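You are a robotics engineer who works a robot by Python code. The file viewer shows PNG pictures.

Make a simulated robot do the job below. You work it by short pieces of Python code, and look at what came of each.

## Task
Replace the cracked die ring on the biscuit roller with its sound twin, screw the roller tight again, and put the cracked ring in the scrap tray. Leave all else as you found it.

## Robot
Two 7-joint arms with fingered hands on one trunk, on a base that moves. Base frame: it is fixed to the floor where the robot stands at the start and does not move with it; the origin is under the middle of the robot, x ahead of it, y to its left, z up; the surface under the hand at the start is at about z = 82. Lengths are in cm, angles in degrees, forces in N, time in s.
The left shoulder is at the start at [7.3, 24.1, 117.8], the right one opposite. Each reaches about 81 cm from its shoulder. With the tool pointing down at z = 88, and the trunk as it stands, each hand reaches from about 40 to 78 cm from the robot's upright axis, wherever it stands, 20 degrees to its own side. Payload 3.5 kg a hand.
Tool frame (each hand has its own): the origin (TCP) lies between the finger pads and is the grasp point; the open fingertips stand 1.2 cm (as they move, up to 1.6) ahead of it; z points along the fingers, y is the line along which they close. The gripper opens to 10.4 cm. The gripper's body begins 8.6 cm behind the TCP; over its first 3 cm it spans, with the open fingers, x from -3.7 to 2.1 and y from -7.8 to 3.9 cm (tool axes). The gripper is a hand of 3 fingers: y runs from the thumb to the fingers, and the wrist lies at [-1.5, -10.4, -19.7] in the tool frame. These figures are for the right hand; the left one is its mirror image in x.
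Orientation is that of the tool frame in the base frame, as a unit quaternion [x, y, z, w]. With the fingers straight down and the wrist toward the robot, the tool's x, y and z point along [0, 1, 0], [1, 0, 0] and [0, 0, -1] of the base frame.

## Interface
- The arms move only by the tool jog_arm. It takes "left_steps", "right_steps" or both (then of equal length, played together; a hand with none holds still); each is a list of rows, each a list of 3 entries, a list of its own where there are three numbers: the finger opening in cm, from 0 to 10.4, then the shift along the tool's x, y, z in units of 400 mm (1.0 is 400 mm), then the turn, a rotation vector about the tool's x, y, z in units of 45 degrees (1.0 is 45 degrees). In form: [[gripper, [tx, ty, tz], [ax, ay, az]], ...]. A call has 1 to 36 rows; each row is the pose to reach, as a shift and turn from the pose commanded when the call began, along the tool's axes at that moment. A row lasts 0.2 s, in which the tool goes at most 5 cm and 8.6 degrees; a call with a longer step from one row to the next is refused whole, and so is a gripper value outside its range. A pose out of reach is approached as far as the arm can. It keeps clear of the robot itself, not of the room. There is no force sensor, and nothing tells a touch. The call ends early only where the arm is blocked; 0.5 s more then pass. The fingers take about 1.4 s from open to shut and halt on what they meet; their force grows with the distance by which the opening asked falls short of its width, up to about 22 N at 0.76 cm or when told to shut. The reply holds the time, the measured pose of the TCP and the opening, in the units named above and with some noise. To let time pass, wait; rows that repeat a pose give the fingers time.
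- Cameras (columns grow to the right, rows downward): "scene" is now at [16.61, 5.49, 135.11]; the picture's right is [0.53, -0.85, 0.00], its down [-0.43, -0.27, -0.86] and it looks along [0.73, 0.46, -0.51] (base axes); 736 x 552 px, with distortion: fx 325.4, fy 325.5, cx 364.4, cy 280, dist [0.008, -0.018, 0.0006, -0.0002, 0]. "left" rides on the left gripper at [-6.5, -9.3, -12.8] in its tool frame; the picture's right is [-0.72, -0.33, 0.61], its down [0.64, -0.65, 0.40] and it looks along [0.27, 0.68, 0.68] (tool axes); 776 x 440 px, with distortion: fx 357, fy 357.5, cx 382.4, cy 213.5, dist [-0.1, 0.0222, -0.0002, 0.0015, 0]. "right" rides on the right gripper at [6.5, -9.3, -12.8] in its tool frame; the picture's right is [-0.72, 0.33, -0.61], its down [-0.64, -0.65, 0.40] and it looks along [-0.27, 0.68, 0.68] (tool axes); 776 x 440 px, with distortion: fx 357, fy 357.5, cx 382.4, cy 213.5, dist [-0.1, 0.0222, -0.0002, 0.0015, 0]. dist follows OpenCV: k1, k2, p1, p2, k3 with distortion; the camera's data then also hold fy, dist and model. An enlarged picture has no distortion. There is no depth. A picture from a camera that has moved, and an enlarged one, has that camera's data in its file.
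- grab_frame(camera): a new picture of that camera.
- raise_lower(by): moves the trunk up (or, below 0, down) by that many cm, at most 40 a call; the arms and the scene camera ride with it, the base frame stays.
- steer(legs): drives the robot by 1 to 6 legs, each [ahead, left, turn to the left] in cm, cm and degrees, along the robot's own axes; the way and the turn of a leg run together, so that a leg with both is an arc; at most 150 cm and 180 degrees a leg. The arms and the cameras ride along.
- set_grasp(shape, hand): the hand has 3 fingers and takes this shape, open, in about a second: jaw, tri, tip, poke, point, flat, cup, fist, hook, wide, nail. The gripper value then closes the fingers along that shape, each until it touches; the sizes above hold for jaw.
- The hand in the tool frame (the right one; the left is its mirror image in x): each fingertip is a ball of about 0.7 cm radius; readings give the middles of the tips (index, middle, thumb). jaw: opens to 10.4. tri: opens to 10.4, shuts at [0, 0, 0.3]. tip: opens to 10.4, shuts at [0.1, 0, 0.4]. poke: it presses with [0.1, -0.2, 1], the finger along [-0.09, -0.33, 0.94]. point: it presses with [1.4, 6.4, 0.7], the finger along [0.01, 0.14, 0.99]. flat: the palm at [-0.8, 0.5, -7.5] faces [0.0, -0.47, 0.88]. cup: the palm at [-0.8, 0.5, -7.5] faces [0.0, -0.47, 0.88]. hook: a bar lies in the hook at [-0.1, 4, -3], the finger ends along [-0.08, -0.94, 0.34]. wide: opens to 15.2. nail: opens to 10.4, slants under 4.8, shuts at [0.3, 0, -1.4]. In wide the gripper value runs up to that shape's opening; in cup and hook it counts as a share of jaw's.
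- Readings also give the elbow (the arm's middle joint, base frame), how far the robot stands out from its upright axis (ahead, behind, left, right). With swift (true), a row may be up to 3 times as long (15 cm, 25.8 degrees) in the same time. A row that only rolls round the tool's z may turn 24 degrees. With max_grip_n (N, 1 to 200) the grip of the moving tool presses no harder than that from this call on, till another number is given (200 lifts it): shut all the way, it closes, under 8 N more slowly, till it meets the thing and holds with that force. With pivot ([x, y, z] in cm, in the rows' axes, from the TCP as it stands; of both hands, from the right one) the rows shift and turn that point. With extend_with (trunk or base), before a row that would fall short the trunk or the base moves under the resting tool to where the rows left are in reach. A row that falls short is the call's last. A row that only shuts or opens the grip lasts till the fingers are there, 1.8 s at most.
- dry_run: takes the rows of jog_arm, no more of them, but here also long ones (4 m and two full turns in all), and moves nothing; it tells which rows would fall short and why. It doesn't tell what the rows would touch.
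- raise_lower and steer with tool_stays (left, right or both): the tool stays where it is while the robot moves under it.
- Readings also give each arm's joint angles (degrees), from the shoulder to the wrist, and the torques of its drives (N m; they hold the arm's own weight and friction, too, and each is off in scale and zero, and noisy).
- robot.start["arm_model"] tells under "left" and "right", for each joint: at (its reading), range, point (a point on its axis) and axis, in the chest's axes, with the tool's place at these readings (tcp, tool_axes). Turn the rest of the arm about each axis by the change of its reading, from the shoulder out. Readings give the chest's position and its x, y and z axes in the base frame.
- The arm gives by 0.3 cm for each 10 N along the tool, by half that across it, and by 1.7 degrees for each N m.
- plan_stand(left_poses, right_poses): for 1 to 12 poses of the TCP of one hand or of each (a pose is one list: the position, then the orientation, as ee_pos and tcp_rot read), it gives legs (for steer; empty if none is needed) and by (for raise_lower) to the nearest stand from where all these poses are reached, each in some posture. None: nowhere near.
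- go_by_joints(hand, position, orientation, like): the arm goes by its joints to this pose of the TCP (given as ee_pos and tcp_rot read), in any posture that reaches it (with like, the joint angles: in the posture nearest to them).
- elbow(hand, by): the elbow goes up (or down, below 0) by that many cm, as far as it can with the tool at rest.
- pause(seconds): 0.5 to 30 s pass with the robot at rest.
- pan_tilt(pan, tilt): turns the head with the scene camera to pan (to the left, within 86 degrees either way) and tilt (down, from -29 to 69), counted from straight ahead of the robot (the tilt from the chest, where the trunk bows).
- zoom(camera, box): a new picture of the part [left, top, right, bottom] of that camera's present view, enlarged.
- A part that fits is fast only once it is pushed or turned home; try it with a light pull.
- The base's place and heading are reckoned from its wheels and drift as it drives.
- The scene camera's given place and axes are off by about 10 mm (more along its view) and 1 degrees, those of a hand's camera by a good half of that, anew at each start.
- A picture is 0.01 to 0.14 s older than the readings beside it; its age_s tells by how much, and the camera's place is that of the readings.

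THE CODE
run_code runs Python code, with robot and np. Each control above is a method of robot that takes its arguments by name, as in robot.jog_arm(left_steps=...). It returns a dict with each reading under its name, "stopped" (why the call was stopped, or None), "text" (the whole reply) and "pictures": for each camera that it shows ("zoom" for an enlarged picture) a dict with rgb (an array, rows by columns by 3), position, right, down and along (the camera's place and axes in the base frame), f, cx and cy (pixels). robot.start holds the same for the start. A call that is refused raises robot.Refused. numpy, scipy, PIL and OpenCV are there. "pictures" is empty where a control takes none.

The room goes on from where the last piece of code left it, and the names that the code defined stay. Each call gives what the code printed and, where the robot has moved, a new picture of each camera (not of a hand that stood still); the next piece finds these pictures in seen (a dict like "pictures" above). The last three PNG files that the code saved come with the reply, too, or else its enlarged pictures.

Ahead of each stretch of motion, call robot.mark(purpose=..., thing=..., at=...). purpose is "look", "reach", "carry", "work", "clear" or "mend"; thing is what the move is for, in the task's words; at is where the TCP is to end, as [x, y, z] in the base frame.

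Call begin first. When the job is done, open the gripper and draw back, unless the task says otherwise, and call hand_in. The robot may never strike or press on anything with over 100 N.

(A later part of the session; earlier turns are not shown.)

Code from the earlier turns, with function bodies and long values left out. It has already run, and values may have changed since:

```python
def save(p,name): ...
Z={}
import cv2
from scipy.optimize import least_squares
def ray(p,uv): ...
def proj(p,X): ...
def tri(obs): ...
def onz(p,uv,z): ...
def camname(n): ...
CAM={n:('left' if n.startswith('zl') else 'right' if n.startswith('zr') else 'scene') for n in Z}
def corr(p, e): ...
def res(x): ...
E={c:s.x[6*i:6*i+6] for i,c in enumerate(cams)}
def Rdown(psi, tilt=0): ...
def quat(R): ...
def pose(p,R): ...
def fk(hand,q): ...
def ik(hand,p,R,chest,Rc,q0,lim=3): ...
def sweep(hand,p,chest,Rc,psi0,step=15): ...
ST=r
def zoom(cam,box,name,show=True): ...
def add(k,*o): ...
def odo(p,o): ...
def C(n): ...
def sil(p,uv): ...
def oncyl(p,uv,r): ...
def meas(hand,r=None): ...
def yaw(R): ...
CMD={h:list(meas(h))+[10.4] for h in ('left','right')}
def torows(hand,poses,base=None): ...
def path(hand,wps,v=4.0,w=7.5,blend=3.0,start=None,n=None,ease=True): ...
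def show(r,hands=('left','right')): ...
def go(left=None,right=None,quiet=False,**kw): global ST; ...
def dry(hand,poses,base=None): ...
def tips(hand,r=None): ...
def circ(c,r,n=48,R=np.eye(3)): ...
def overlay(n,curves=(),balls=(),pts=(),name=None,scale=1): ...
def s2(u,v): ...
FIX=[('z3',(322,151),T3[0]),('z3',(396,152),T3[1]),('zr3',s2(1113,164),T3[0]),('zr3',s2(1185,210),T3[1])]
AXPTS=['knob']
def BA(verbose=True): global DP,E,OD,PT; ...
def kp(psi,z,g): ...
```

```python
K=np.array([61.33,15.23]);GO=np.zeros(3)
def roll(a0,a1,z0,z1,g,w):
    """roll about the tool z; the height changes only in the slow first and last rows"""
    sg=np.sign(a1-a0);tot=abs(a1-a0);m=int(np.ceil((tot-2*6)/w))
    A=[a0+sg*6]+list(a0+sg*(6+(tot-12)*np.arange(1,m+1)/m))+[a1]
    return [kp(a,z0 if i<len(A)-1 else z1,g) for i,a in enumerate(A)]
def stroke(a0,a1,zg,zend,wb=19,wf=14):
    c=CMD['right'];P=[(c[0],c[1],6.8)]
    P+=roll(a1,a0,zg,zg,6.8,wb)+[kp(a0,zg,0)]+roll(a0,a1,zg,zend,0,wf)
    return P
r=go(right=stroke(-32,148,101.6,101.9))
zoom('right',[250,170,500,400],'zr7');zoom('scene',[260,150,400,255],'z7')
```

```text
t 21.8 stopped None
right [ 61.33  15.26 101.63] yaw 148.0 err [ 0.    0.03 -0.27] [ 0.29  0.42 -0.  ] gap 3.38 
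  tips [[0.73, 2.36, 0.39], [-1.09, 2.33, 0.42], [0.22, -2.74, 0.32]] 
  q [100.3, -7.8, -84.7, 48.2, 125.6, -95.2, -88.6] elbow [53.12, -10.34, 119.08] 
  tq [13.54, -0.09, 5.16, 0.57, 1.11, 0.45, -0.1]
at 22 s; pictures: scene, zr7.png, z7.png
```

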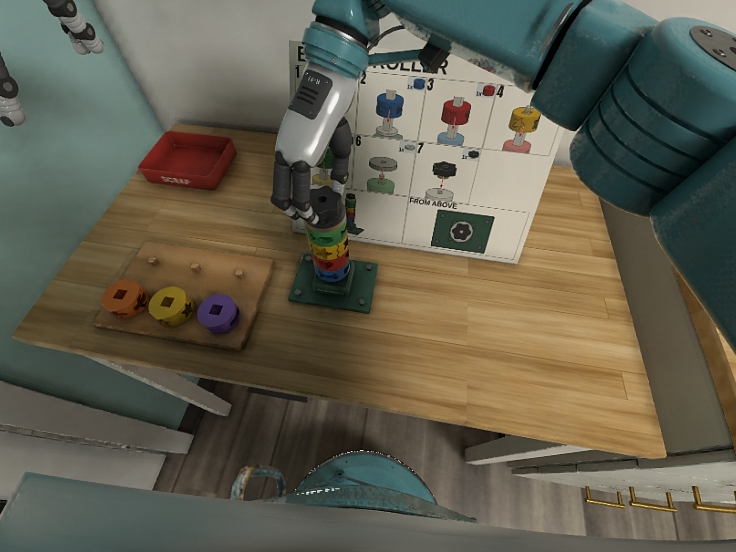

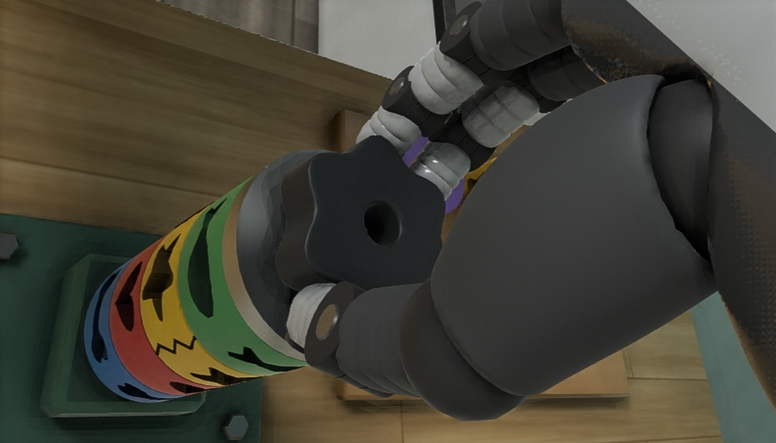

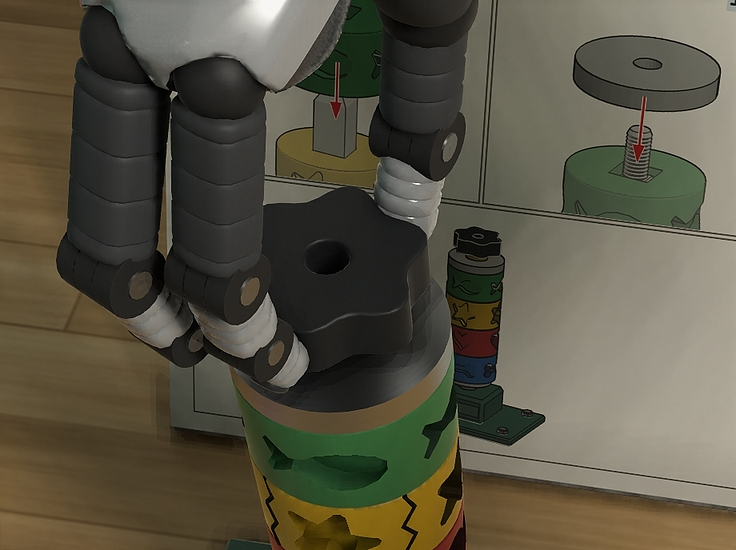

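```python
K=np.array([61.37,15.17])
TURN=330
def holepos(n):
    im=Z[n]['rgb'].astype(np.float32).mean(2);ref=Z['z6']['rgb'].astype(np.float32).mean(2)
    def m(box,rad):
        x0,y0,x1,y1=box;t=ref[y0:y1,x0:x1];s=im[y0-rad:y1+rad,x0-rad:x1+rad]
        c=cv2.matchTemplate(s,t,cv2.TM_CCOEFF_NORMED);j,i=np.unravel_index(c.argmax(),c.shape)
        f=lambda a,b,d:0.5*(a-d)/(a-2*b+d)
        try: return np.array([i-rad+f(c[j,i-1],c[j,i],c[j,i+1]),j-rad+f(c[j-1,i],c[j,i],c[j+1,i])]),c.max()
        except IndexError: return np.array([i-rad,j-rad],float),0
    a,ca=m((296,236,358,286),45);b,cb=m((255,430,395,500),12)
    return a-b,ca,cb
r=go(right=stroke(-32,148,101.65,102.0));TURN+=180
zoom('right',[250,170,500,400],'zr8');zoom('scene',[260,150,400,255],'z8')
for n in ('z7','z8'): print(n,holepos(n))
```

```text
t 30.6 stopped None
right [ 61.36  15.27 101.73] yaw 147.9 err [-0.01  0.1  -0.27] [ 0.33  0.58 -0.1 ] gap 3.26 
  tips [[0.63, 2.47, 0.39], [-1.1, 2.4, 0.38], [-0.02, -2.59, 0.31]] 
  q [99.4, -7.8, -82.8, 48.1, 123.8, -96.0, -88.2] elbow [53.3, -10.47, 118.59] 
  tq [15.28, 1.25, 4.91, 0.05, 0.38, 0.13, -0.04]
z7 (array([-0.6 , -2.87]), np.float32(0.97346723), np.float32(0.96465033))
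z8 (array([-0.37, -4.75]), np.float32(0.9734882), np.float32(0.9777744))
at 31 s; pictures: scene, zr8.png, z8.png
```

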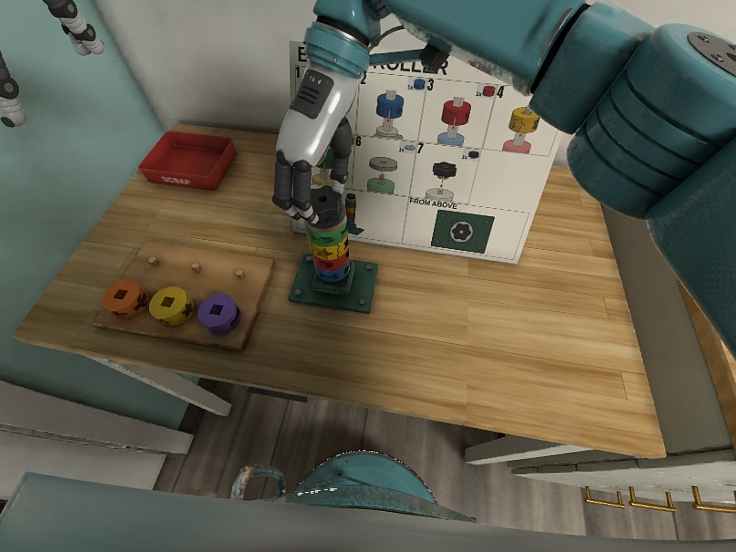

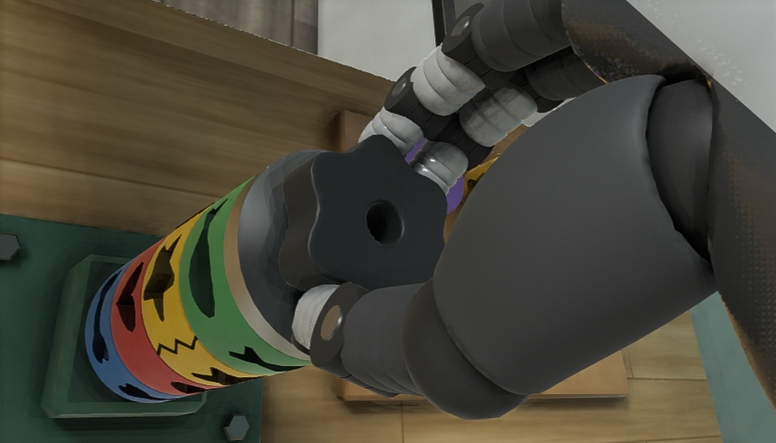

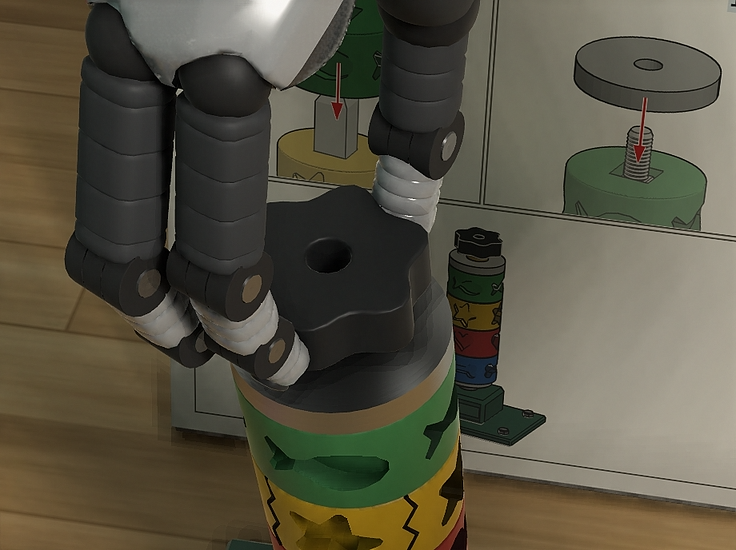

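```python
def unscrew(nmax):
    global TURN
    for i in range(nmax):
        zg=101.45+0.15*TURN/360
        r=go(right=stroke(-32,148,zg,zg+0.4),quiet=True);TURN+=180
        zoom('scene',[260,150,400,255],'zk',show=False)
        d,ca,cb=holepos('zk');exp=-4.6*(TURN-150)/360
        ez=r['right_ee_pos'][2]-CMD['right'][0][2]
        print(TURN,'t',r['clock'],'hole',d,'exp %.1f'%exp,'corr %.2f'%ca,'ez %.2f'%ez,'gap',r['right_finger_gap'],r['right_ee_pos'],r['right_joint torques'])
        if r['stopped'] or abs(d[1]-exp)>2.5 or abs(d[0])>3 or ez>-0.15 or ca<0.85 or not 3.0<r['right_finger_gap']<3.9: break
    save(Z['zk'],'zk.png');zoom('right',[250,170,500,400],'zrk')
unscrew(3)
```

```text
690 t 39.2 hole [-0.7 -7.2] exp -6.9 corr 0.97 ez -0.22 gap 3.17 [61.2, 15.29, 101.84] [16.09, 0.9, 5.96, -0.36, 0.93, 0.1, -0.07]
870 t 48.0 hole [ -1.6  -10.72] exp -9.2 corr 0.97 ez -0.25 gap 3.28 [61.18, 15.29, 101.89] [14.19, 1.03, 5.58, 0.12, 0.48, 0.74, -0.17]
1050 t 56.5 hole [ -1.59 -12.25] exp -11.5 corr 0.96 ez -0.24 gap 3.16 [61.36, 15.18, 101.97] [16.26, 1.67, 6.38, 0.19, 1.07, 0.26, 0.0]
at 56 s; pictures: scene, zk.png, zrk.png
```

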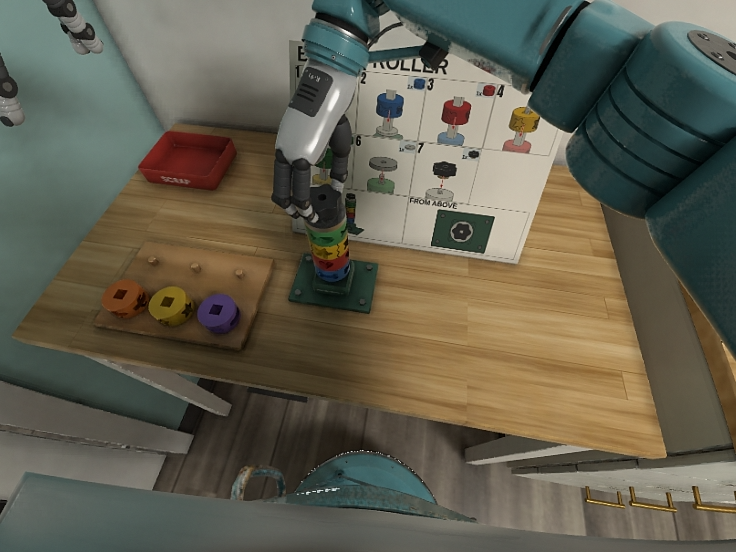

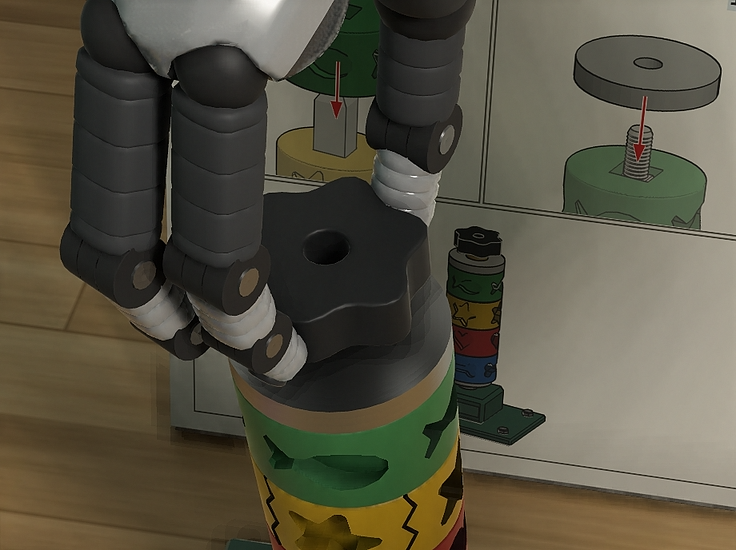

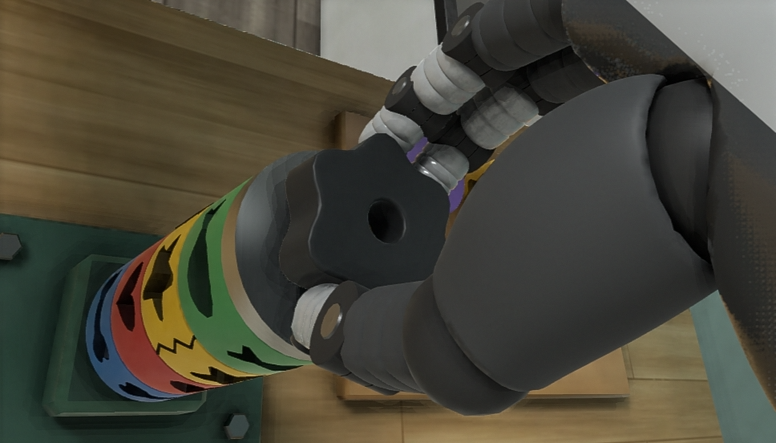

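```python
unscrew(3)
```

```text
1230 t 65.2 hole [ -1.81 -13.59] exp -13.8 corr 0.97 ez -0.19 gap 3.27 [61.27, 15.41, 102.1] [15.35, 1.47, 4.84, -0.85, 0.06, 0.05, -0.07]
1410 t 73.5 hole [ -2.35 -17.44] exp -16.1 corr 0.96 ez -0.30 gap 3.32 [61.28, 15.28, 102.06] [15.16, 0.19, 5.34, 0.07, 0.73, 0.31, -0.02]
1590 t 81.8 hole [ -4.7 -30.9] exp -18.4 corr 0.94 ez -0.06 gap 3.4 [61.36, 15.41, 102.38] [13.8, 0.68, 4.51, -0.45, 0.35, 0.26, -0.11]
at 82 s; pictures: scene, right, zk.png, zrk.png
```

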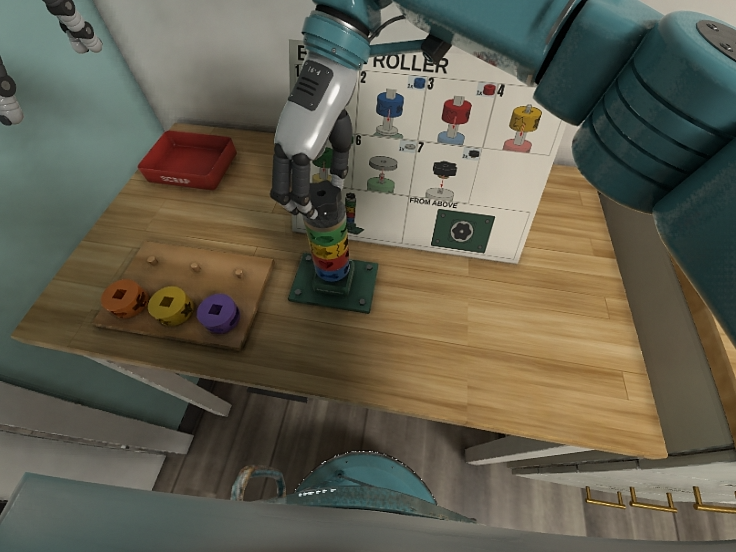

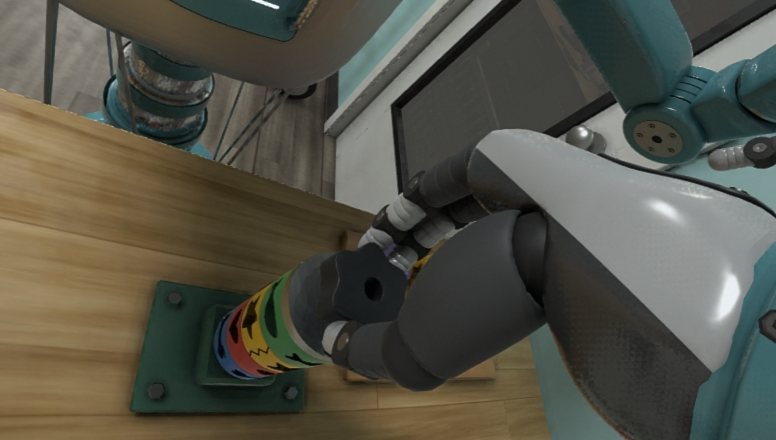

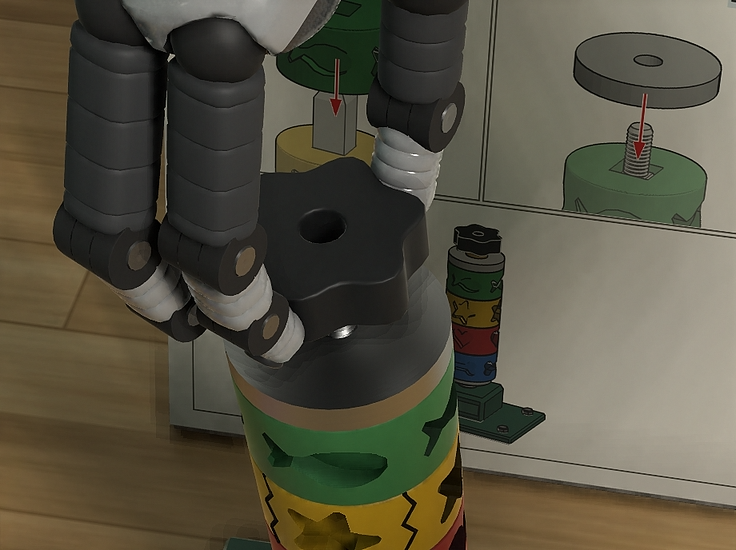

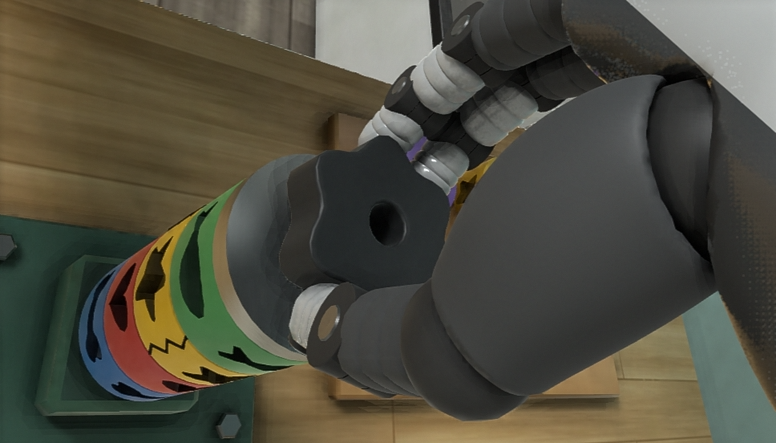

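```python
KREF={'cmd':[x.copy() if hasattr(x,'copy') else x for x in CMD['right']],'st':ST};Z['zk_free']=Z['zk'];CAM['zk_free']='scene';Z['zrk_free']=Z['zrk'];CAM['zrk_free']='right'
print(meas('right'),ST['right_fingertips'])
MOUNT={}
for h,n in (('left','l0'),('right','r0')):
    p,R=meas(h,robot.start);c=Z[n];MOUNT[h]=(R.T@(c['position']-p),[R.T@c[k] for k in ('right','down','along')],c)
def vcam(h,p,R):
    m=MOUNT[h];q={k:v for k,v in m[2].items() if k!='rgb'};q['position']=p+R@m[0]
    for k,a in zip(('right','down','along'),m[1]):q[k]=R@a
    return corr(q,E[h])
for pos,psi,tl in (([63.5,-3,101],71,0),([63.5,-3,99],65,15),([62,-3,101],60,20),([63,-3,102],65,25),([62,-4,101],55,25),([63,-4,103],60,30)):
    c=vcam('right',np.array(pos,float),Rdown(psi,tl));print(pos,psi,tl,'cam',c['position'],proj(c,[[*K,z] for z in (106,101,96,90)]).round(0).tolist())
```

```text
(array([ 61.36,  15.41, 102.38]), array([[-0.53, -0.85, -0.01],
       [-0.85,  0.53,  0.01],
       [-0.  ,  0.01, -1.  ]])) [[0.57, 2.44, 0.46], [-1.15, 2.29, 0.35], [0.09, -2.58, 0.33]]
[63.5, -3, 101] 71 0 cam [ 54.86  -9.35 114.  ] [[411.0, -10.0], [365.0, 44.0], [330.0, 87.0], [297.0, 129.0]]
[63.5, -3, 99] 65 15 cam [ 52.94 -11.19 109.27] [[373.0, -4.0], [328.0, 51.0], [290.0, 99.0], [253.0, 148.0]]
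[62, -3, 101] 60 20 cam [ 50.35 -10.97 110.2 ] [[342.0, 34.0], [301.0, 85.0], [266.0, 130.0], [230.0, 176.0]]
[63, -3, 102] 65 25 cam [ 51.77 -12.64 110.05] [[329.0, 62.0], [289.0, 110.0], [254.0, 153.0], [218.0, 200.0]]
[62, -4, 101] 55 25 cam [ 49.26 -11.54 109.05] [[312.0, 30.0], [272.0, 81.0], [236.0, 127.0], [200.0, 177.0]]
[63, -4, 103] 60 30 cam [ 50.64 -13.19 109.85] [[292.0, 69.0], [253.0, 116.0], [219.0, 161.0], [182.0, 209.0]]
at 82 s; pictures: none, as the robot has not moved
```

```python
PARK=(np.array([63,-3.5,101.]),Rdown(70,25),0)
P=path('right',[([*K,105.5],Rdown(148),0),([62,6,105],Rdown(110,10),0),PARK],v=3,w=7.5,blend=2)
dry('right',P)
robot.mark(purpose='carry',thing='knob: hold it aside',at=[63,-3.5,101])
r=go(right=P)
zoom('scene',[280,180,380,255],'z9');zoom('right',[170,20,400,230],'zr9');zoom('left',[660,80,776,220],'zl9')
```

```text
every row is in reach
right fingertips at the last pose, as now bent (base frame): [[63.3, -1.0, 101.7], [64.8, -1.7, 101.6], [62.2, -5.5, 99.6]]
t 84.9 stopped None
right [ 63.15  -3.3  101.02] yaw 70.0 err [0.15 0.2  0.02] [0.02 0.28 0.13] gap 3.38 
  tips [[0.6, 2.34, 0.39], [-1.15, 2.29, 0.35], [0.09, -2.58, 0.33]] 
  q [90.0, 60.6, -86.3, 117.1, 109.9, -29.8, -28.7] elbow [40.66, -42.38, 115.33] 
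  tq [8.58, 0.93, 6.05, 0.6, 0.44, 0.57, 0.01]
at 85 s; pictures: scene, right, z9.png, zr9.png, zl9.png
```

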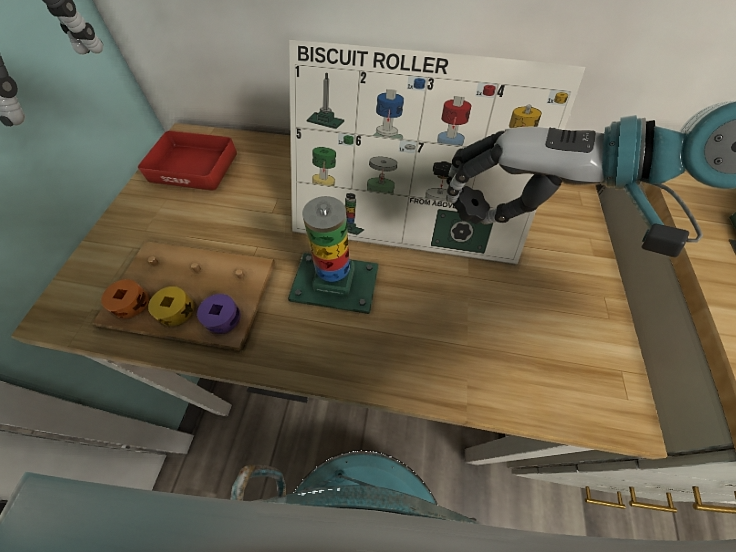

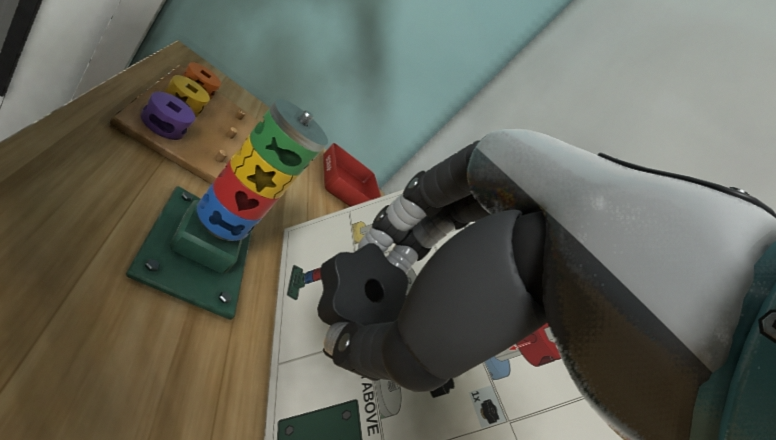

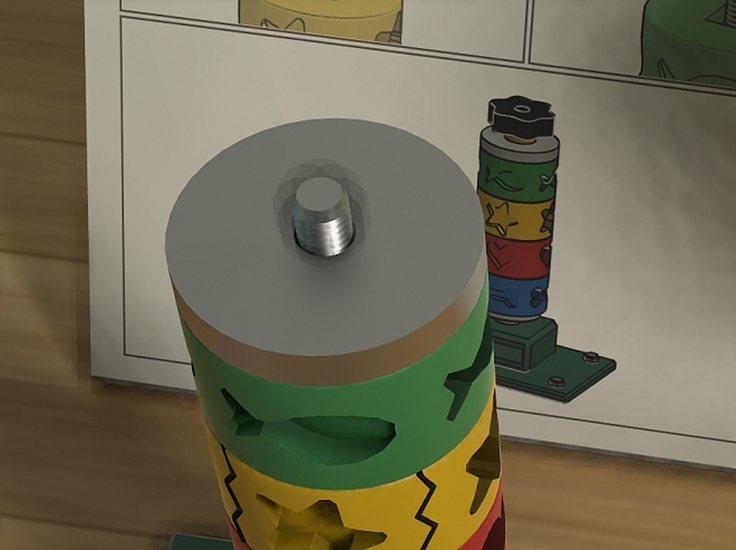

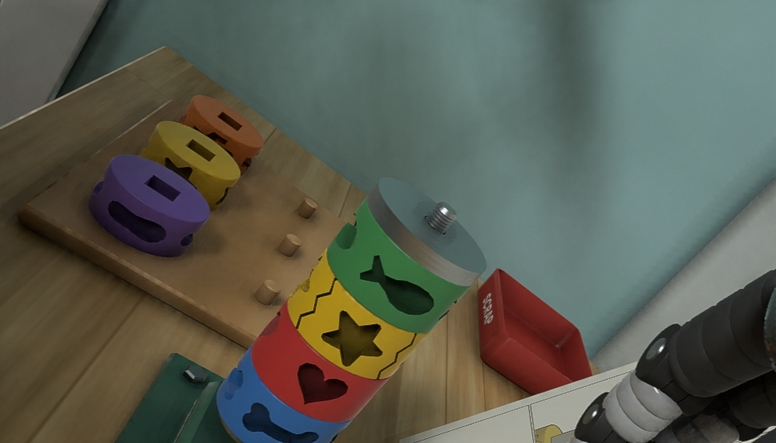

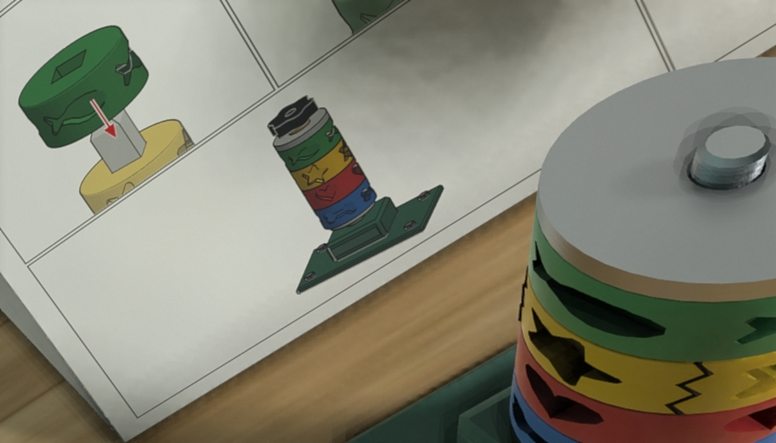

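```python
add('stud',('z9',(319,194)),('zr9',(446,210)),('zl9',(735,142)));AXPTS.append('stud')
add('yel',('zr9',(201,149)));add('pur',('zr9',(163,188)));add('peg1',('zr9',(311,204)));add('peg2',('zr9',(294,240)));add('peg3',('zr9',(271,286)))
BA()
AX=PT['stud'].copy()
p=C('zr9')
for nm,uv in [('washer top',(415,240)),('washer bot',(405,254)),('green bot',(367,308)),('yel bot',(333,360)),('red bot',(300,405))]: print(nm,oncyl(p,uv,2.75))
p=C('z9')
for nm,uv in [('washer top',(330,356)),('washer bot',(334,386)),('green bot',(345,489))]: print(nm,oncyl(p,uv,2.75))
zoom('scene',[435,110,615,245],'z9h')
pp,RR=meas('right')
overlay('z9h',[np.array([pp,pp-9*RR[:,2]])],tips('right'),[pp-k*RR[:,2] for k in range(9)],scale=2)
print('board top',tri([(C('z2_board'),(224,71)),(C('zl2_board'),(20,246))]),tri([(C('z2_board'),(712,140)),(C('zl2_board'),(402,38)),(C('zr5b'),(488,419))]))
```

```text
fix zr3 [-0.39  2.86] 1.664462856617736
cost 53.098845307331054 267 123
[[ 0.05 -0.52  0.15 -0.69 -0.11 -0.18]
 [ 0.08  0.05  0.81 -0.16 -0.43  0.62]
 [ 0.53 -0.26  0.15 -0.06  0.2   0.55]] 
sd
 [[0.09 0.11 0.11 0.12 0.11 0.1 ]
 [0.11 0.11 0.09 0.13 0.12 0.13]
 [0.05 0.05 0.07 0.11 0.1  0.09]] 
odo [0.2  0.05 0.02]
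knob [ 61.4   15.14 101.78] [0.04 0.03 0.06]
bFL [58.37 20.95 83.02] [0.05 0.04 0.09]
bBL [65.37 20.37 83.02] [0.06 0.04 0.1 ]
bBR [64.45  9.38 83.02] [0.05 0.04 0.1 ]
bFR [57.44  9.97 83.02] [0.04 0.04 0.09]
peg1 [61.81 47.17 84.42] [0.09 0.11 0.1 ]
peg2 [61.17 39.22 84.42] [0.08 0.09 0.1 ]
peg3 [60.52 31.28 84.41] [0.06 0.06 0.1 ]
yel [53.2  39.9  86.12] [0.07 0.09 0.09]
pur [52.56 31.94 86.12] [0.06 0.07 0.09]
shBL [71.87 24.73 82.26] [0.09 0.06 0.14]
stud [ 61.38  15.17 100.57] [0.04 0.03 0.06]
washer top [60.39 12.6  99.64]
washer bot [60.43 12.59 98.93]
green bot [60.62 12.52 96.05]
yel bot [60.9  12.46 93.14]
red bot [61.05 12.44 90.34]
washer top [58.67 14.69 99.49]
washer bot [58.67 14.7  98.69]
green bot [58.65 14.79 95.77]
board top (array([66.68, 51.51, 82.66]), [0.05, 0.05]) (array([64.51, 26.57, 82.86]), [0.03, 0.03, 0.02])
at 85 s; pictures: z9h.png, z9h_o.png
```

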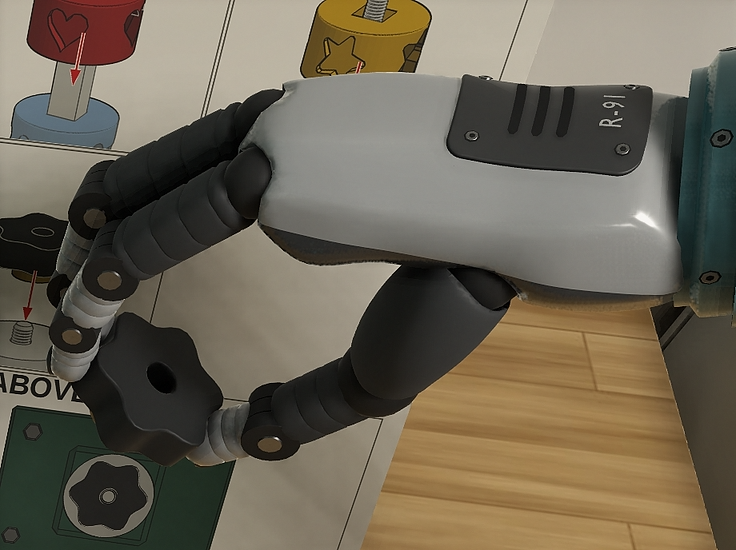

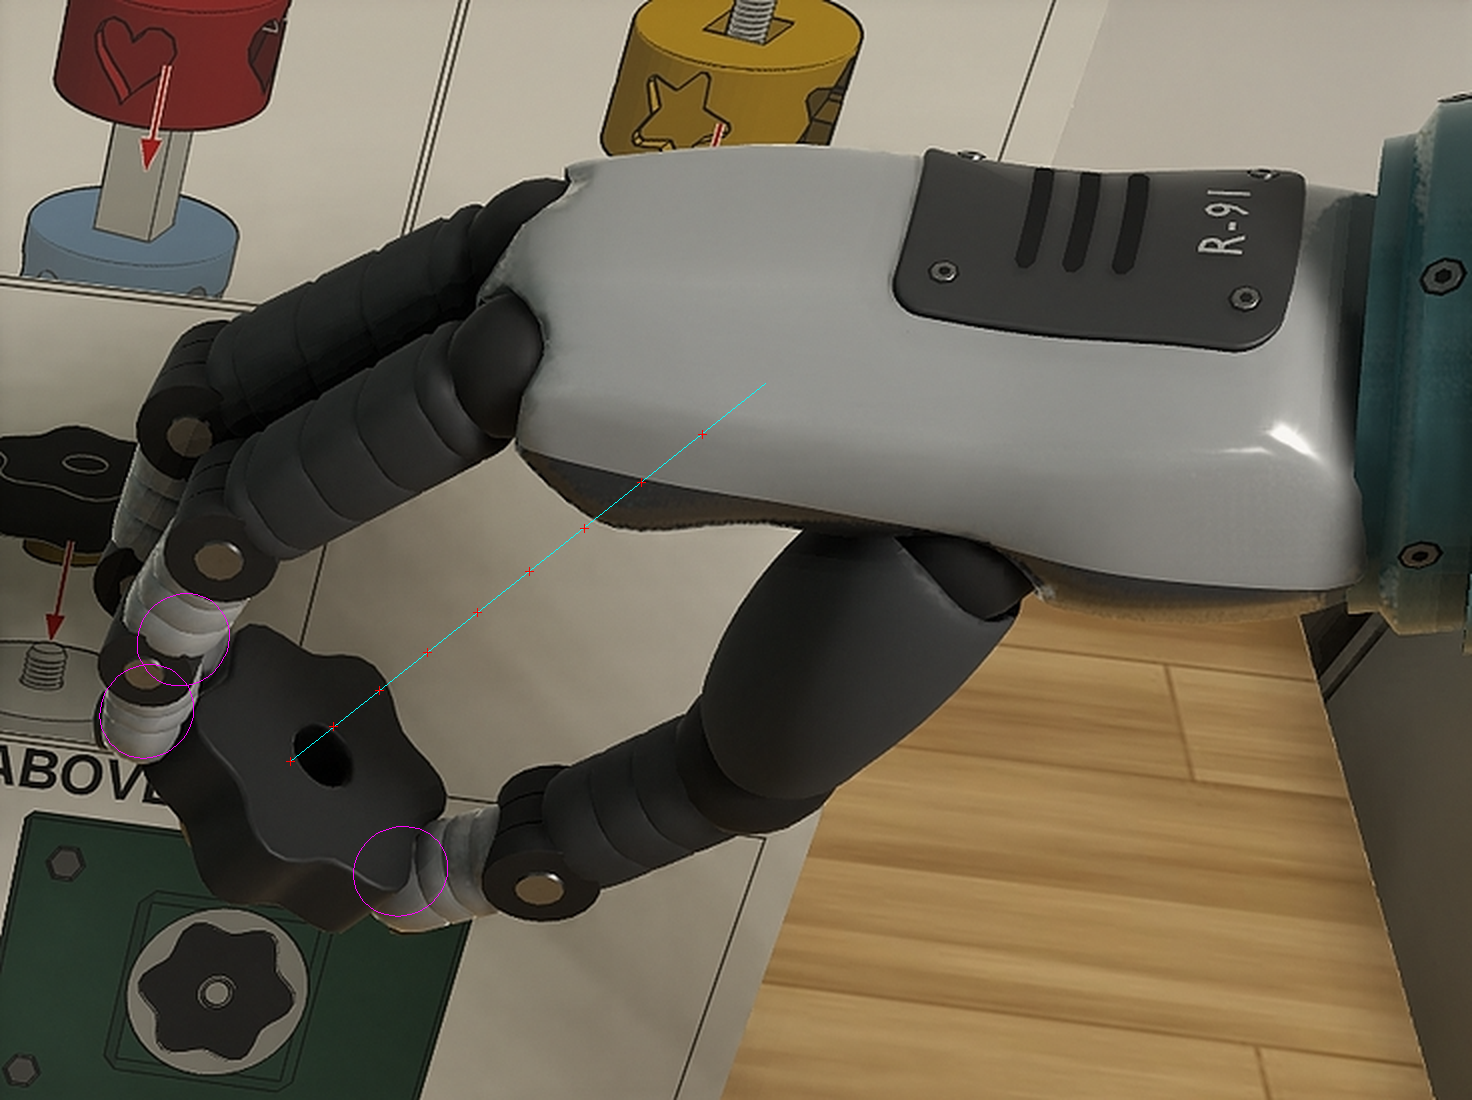

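```python
K=np.array([61.38,15.17]);SQ=-4.8;PL=SQ-45
GOL=np.array([0.18,0,0])
def lp(xy,z,g,psi=None,off=None):
    R=Rdown(PL if psi is None else psi);return (np.array([xy[0],xy[1],z])-R@(GOL if off is None else off),R,g)
CMD['left']=list(meas('left'))+[10.4]
P=path('left',[lp(K,107,7.8),lp(K,103.3,7.6)],v=4,blend=3)
dry('left',P+[lp(K,95,7.6),lp(K,104,7.6),lp(PT['peg3'],100,7.6),lp(PT['peg3'],85,7.6),lp(PT['peg2'],85,7.6),lp(PT['yel'],85,7.6),lp(PT['yel'],92,7.6),lp([58,28],104,7.6),lp(K,105,7.6)])
robot.mark(purpose='reach',thing='green die ring with the washer on it',at=[61.3,15.1,97.8])
r=go(left=P)
zoom('left',[280,170,600,440],'zl10');zoom('right',[190,10,420,210],'zr10');zoom('scene',[260,140,400,255],'z10')
```

```text
every row is in reach
left fingertips at the last pose, as now bent (base frame): [[64.6, 10.1, 104.6], [66.0, 11.2, 104.5], [57.5, 19.5, 104.7]]
t 87.4 stopped None
left [ 61.32  14.89 103.22] yaw -49.7 err [ 0.08 -0.16 -0.08] [-0.29  0.14  0.15] gap 7.61 
  tips [[-0.64, 4.38, 0.36], [1.19, 4.54, 0.38], [0.0, -4.45, 0.26]] 
  q [74.9, 36.8, -51.8, 122.1, 69.1, -85.9, 24.5] elbow [47.67, 46.83, 109.13] 
  tq [10.64, 0.87, 6.0, 0.13, -0.06, 0.66, -0.02]
at 87 s; pictures: scene, left, zl10.png, zr10.png, z10.png
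```

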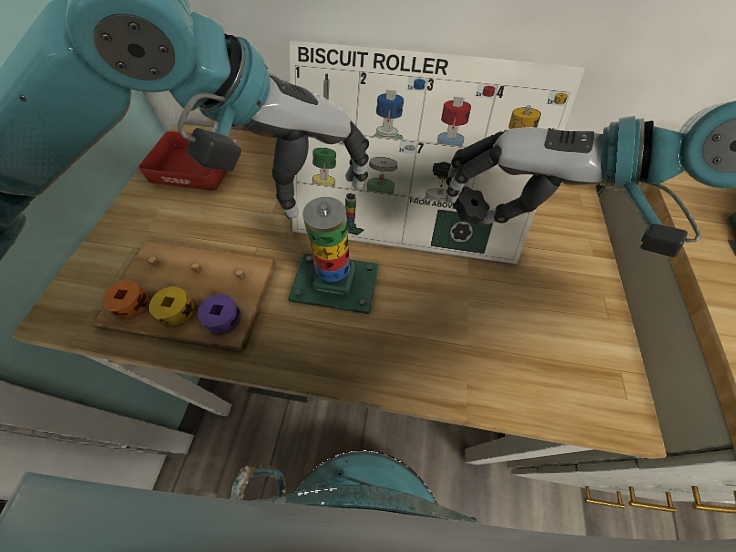

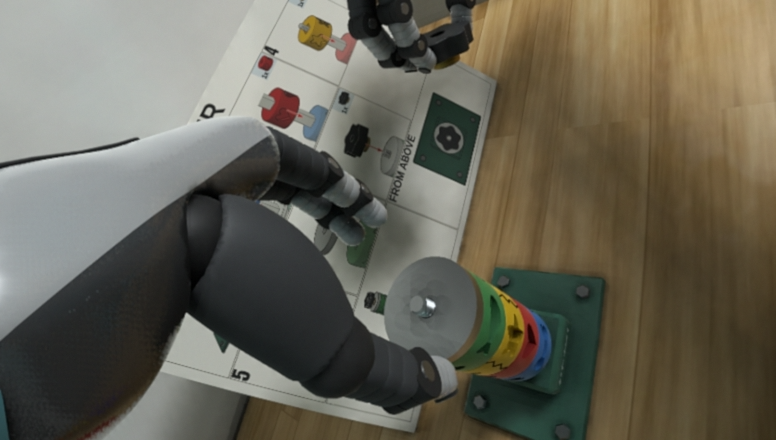

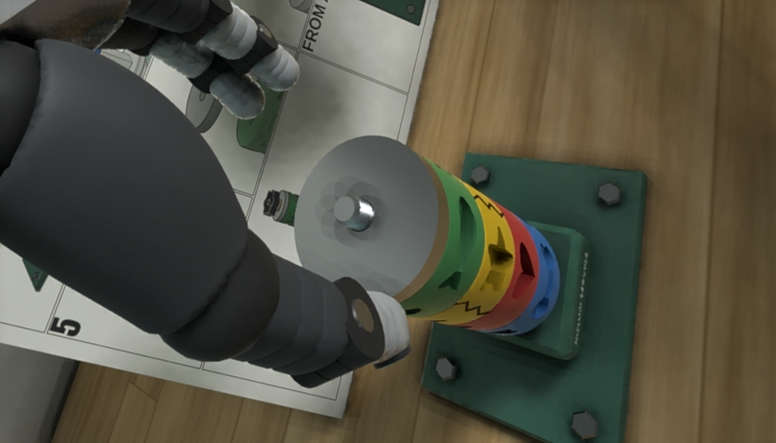

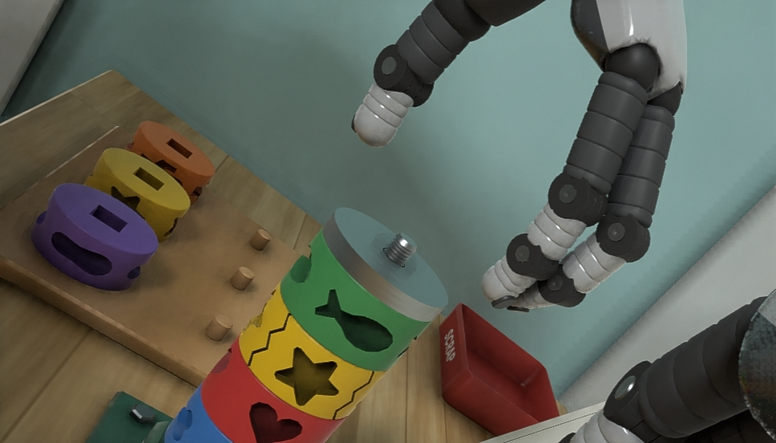

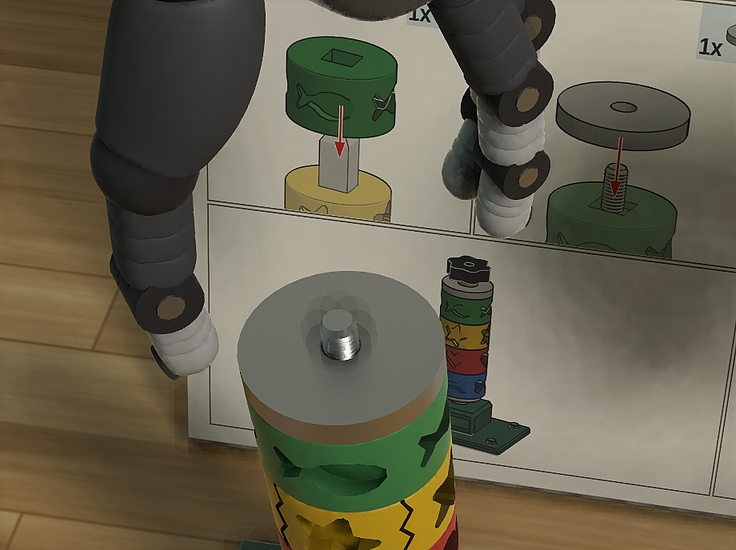

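```python
add('stud',('zl10',(345,208)),('zr10',(404,244)),('z10',(336,321)))
add('bBR',('zl10',(480,175)));add('bFR',('zl10',(609,192)));add('bBL',('zl10',(446,368)));add('bFL',('zl10',(585,424)));add('shBL',('zl10',(343,417)))
T10=tips('left')
FIX+=[('zl10',(279,71),T10[0]),('zl10',(243,98),T10[1]),('zr10',(375,124),T10[2]),('z10',(503,210),T10[0]),('z10',(188,343),T10[2])]
BA()
AX=PT['stud'].copy()
from scipy.ndimage import map_coordinates,gaussian_filter
def edges(n,curve,rad=4,sig=1.0):
    """for each point of a 3D curve: the strongest colour edge along the normal in picture n"""
    p=C(n);uv=proj(p,curve);t=np.gradient(uv,axis=0);t/=np.linalg.norm(t,axis=1)[:,None];nn=np.c_[-t[:,1],t[:,0]]
    im=np.sqrt(gaussian_filter(Z[n]['rgb'].astype(float),(sig,sig,0)));s=np.arange(-rad,rad+.01,.25)
    Q=uv[:,None]+s[None,:,None]*nn[:,None]
    V=np.stack([map_coordinates(im[...,c],[Q[...,1],Q[...,0]],order=3,mode='nearest',prefilter=True) for c in range(3)],-1)
    G=np.linalg.norm(np.gradient(V,axis=1),axis=2)*4;k=G.argmax(1)
    ok=(k>0)&(k<len(s)-1)&(G.max(1)>0.12)&(uv[:,0]>3)&(uv[:,1]>3)&(uv[:,0]<im.shape[1]-4)&(uv[:,1]<im.shape[0]-4)
    return uv+s[k][:,None]*nn,nn,ok
def arc(c,r,a0,a1,n=40,R=np.eye(3)):
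    t=np.radians(np.linspace(a0,a1,n));return np.array(c)+(np.c_[r*np.cos(t),r*np.sin(t),0*t])@R.T
def edgefit(model,x0,rads=(8,5,3),prior=None):
    x=np.array(x0,float)
    for rad in rads:
        M=model(x);D=[edges(n,c,rad) for n,c in M];cs={n:C(n) for n,_ in M}
        def f(y):
            r=[((proj(cs[n],c)-q)*nn).sum(1)[ok] for (n,c),(q,nn,ok) in zip(model(y),D)]
            if prior is not None: r.append((y-x0)/np.array(prior))
            return np.concatenate(r)
        s=least_squares(f,x,loss='cauchy',f_scale=0.7);x=s.x
    print('  fit n',len(s.fun),'median |res| %.2f px'%np.median(np.abs(s.fun)))
    return x
def facing(n,c):
    d=Z[n]['position'][:2]-np.array(c[:2]);return np.degrees(np.arctan2(d[1],d[0]))
def m_stack(x):
    M=[]
    for n in ('zr9','z9','zl10'):
        a=facing(n,x)
        M.append((n,arc([x[0],x[1],x[3]],x[2],a-(75 if n!='zl10' else 20),a+230,80)))
        for z in x[4:]: M.append((n,arc([x[0],x[1],z],x[2],a-(60 if n!='zl10' else 20),a+60)))
    return M
xs=edgefit(m_stack,[*AX[:2],2.77,99.57,98.77,95.8,92.85,89.9]);print(xs)
for n in ('zr9','zl10'): overlay(n,[c for m,c in m_stack(xs) if m==n],T10 if n=='zl10' else (),scale=2)
```

```text
big shBL zl2_roller [-0.38  2.19]
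  fix z3 [2.02 4.03] 2.4309607096606682
  fix zr3 [-0.9   4.43] 1.664462856617736
  fix zl10 [-1.16  2.3 ] 1.5894265568144565
  fix z10 [-5.5  -3.68] 2.1991005607170093
  fix z10 [-3.63 -7.73] 2.3355617005356617
cost 82.77156706623641 299 129
[[ 0.03 -0.65  0.14 -0.73 -0.17 -0.19]
 [-0.08  0.18  0.77 -0.08 -0.42  0.56]
 [ 0.59 -0.32  0.13 -0.02  0.13  0.57]] 
sd
 [[0.08 0.1  0.09 0.11 0.1  0.09]
 [0.06 0.06 0.07 0.1  0.11 0.09]
 [0.05 0.05 0.05 0.1  0.1  0.08]] 
odo [0.21 0.03 0.  ]
knob [ 61.43  15.2  101.86] [0.03 0.02 0.04]
bFL [58.38 21.01 83.12] [0.04 0.03 0.07]
bBL [65.38 20.43 83.12] [0.04 0.04 0.07]
bBR [64.47  9.45 83.12] [0.04 0.03 0.07]
bFR [57.46 10.03 83.12] [0.03 0.03 0.07]
peg1 [61.82 47.22 84.53] [0.07 0.08 0.08]
peg2 [61.18 39.28 84.53] [0.06 0.07 0.08]
peg3 [60.54 31.34 84.53] [0.05 0.05 0.07]
yel [53.21 39.95 86.24] [0.05 0.07 0.07]
pur [52.58 31.99 86.23] [0.04 0.05 0.07]
shBL [71.88 24.8  82.36] [0.08 0.05 0.12]
stud [ 61.41  15.23 100.64] [0.03 0.02 0.04]
  fit n 532 median |res| 0.59 px
[61.26 15.2   2.79 99.85 99.05 96.12 93.14 90.13]
at 87 s; pictures: zr9_o.png, zl10_o.png
```

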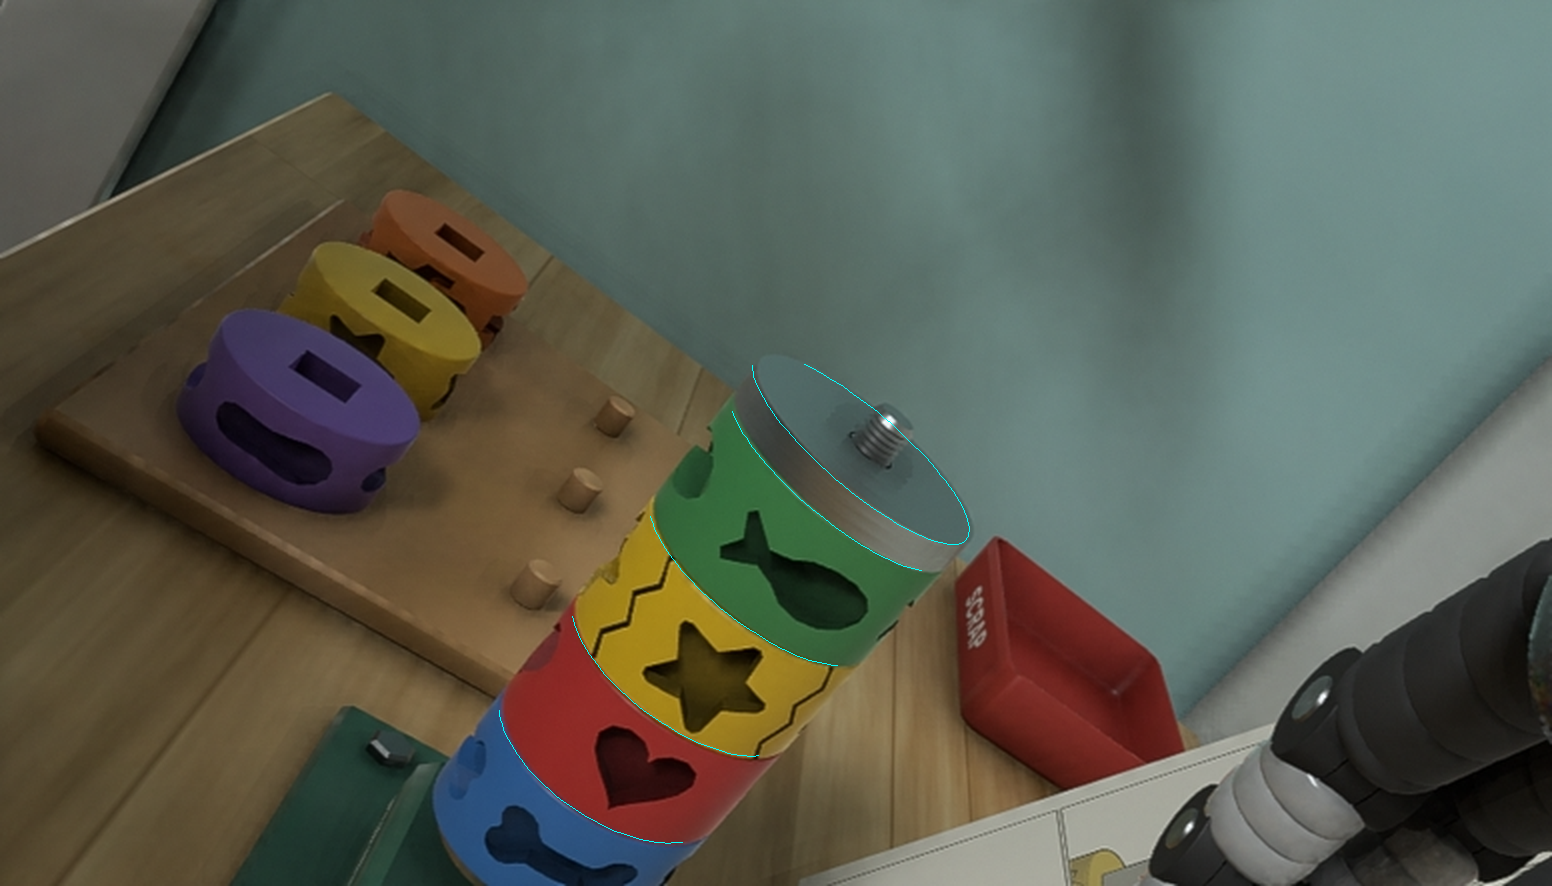

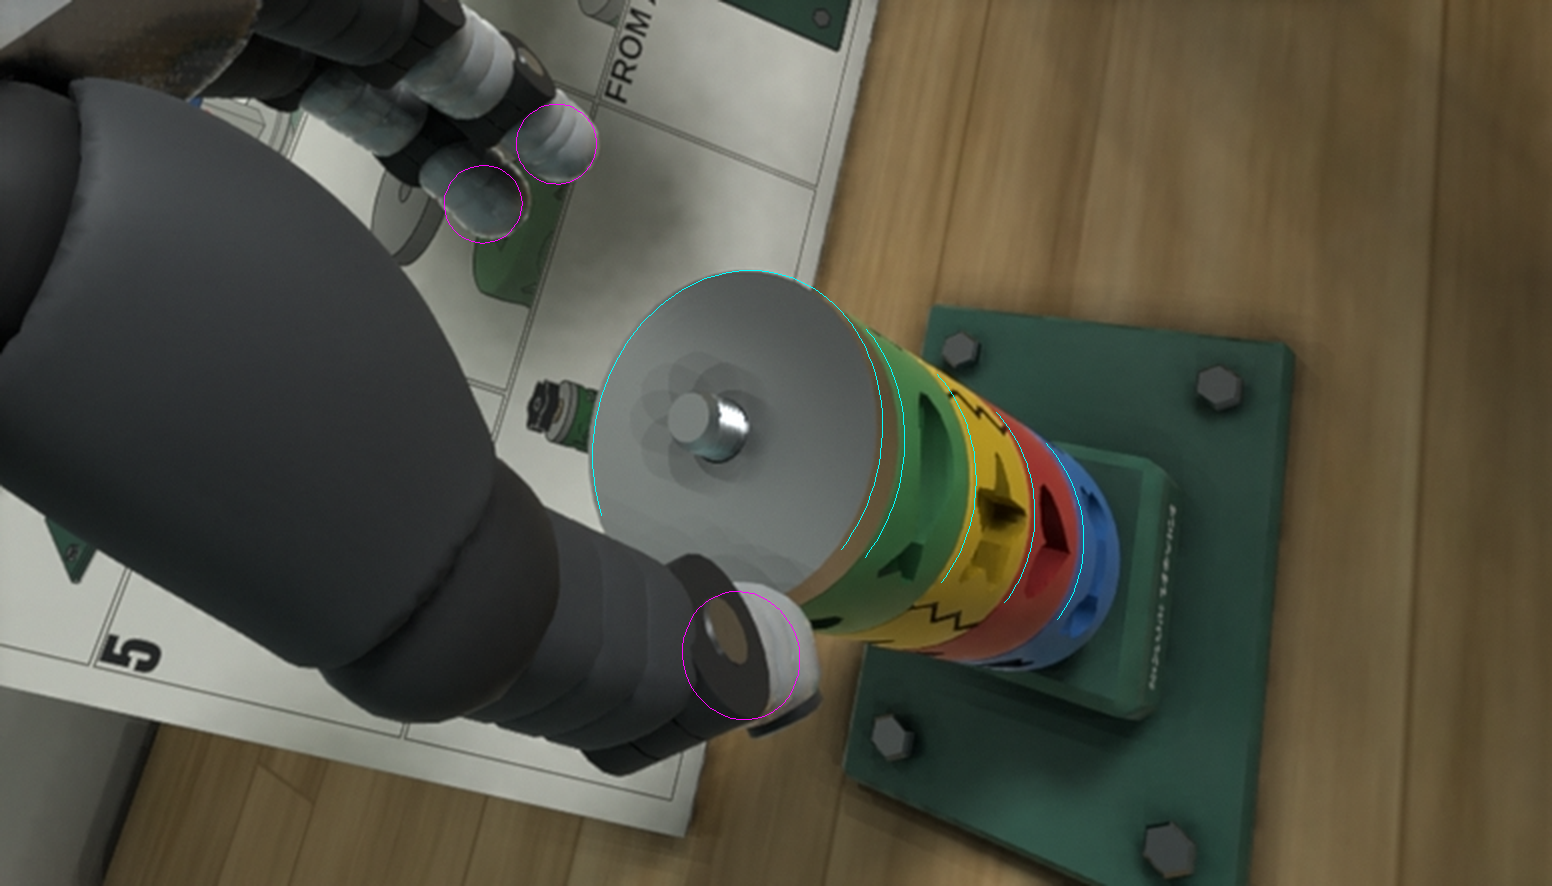

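```python
K=np.array([61.35,15.22])
r=go(left=path('left',[lp(K,98.0,7.6)],v=2.2)+[lp(K,98.0,0)],max_grip_n=14)
zoom('left',[280,170,600,440],'zl11');zoom('right',[190,10,420,210],'zr11');zoom('scene',[260,160,400,275],'z11')
```

```text
t 90.4 stopped None
left [61.17 14.84 97.89] yaw -49.7 err [-0.04 -0.26 -0.11] [-0.29  0.14  0.15] gap 4.77 
  tips [[-0.68, 3.0, 0.31], [1.05, 3.12, 0.4], [-0.15, -3.34, 0.27]] 
  q [67.8, 38.8, -54.8, 123.5, 62.4, -80.4, 23.0] elbow [46.08, 47.79, 106.67] 
  tq [10.18, 0.7, 6.11, 0.45, -0.22, 0.74, -0.04]
at 90 s; pictures: scene, left, zl11.png, zr11.png, z11.png
```

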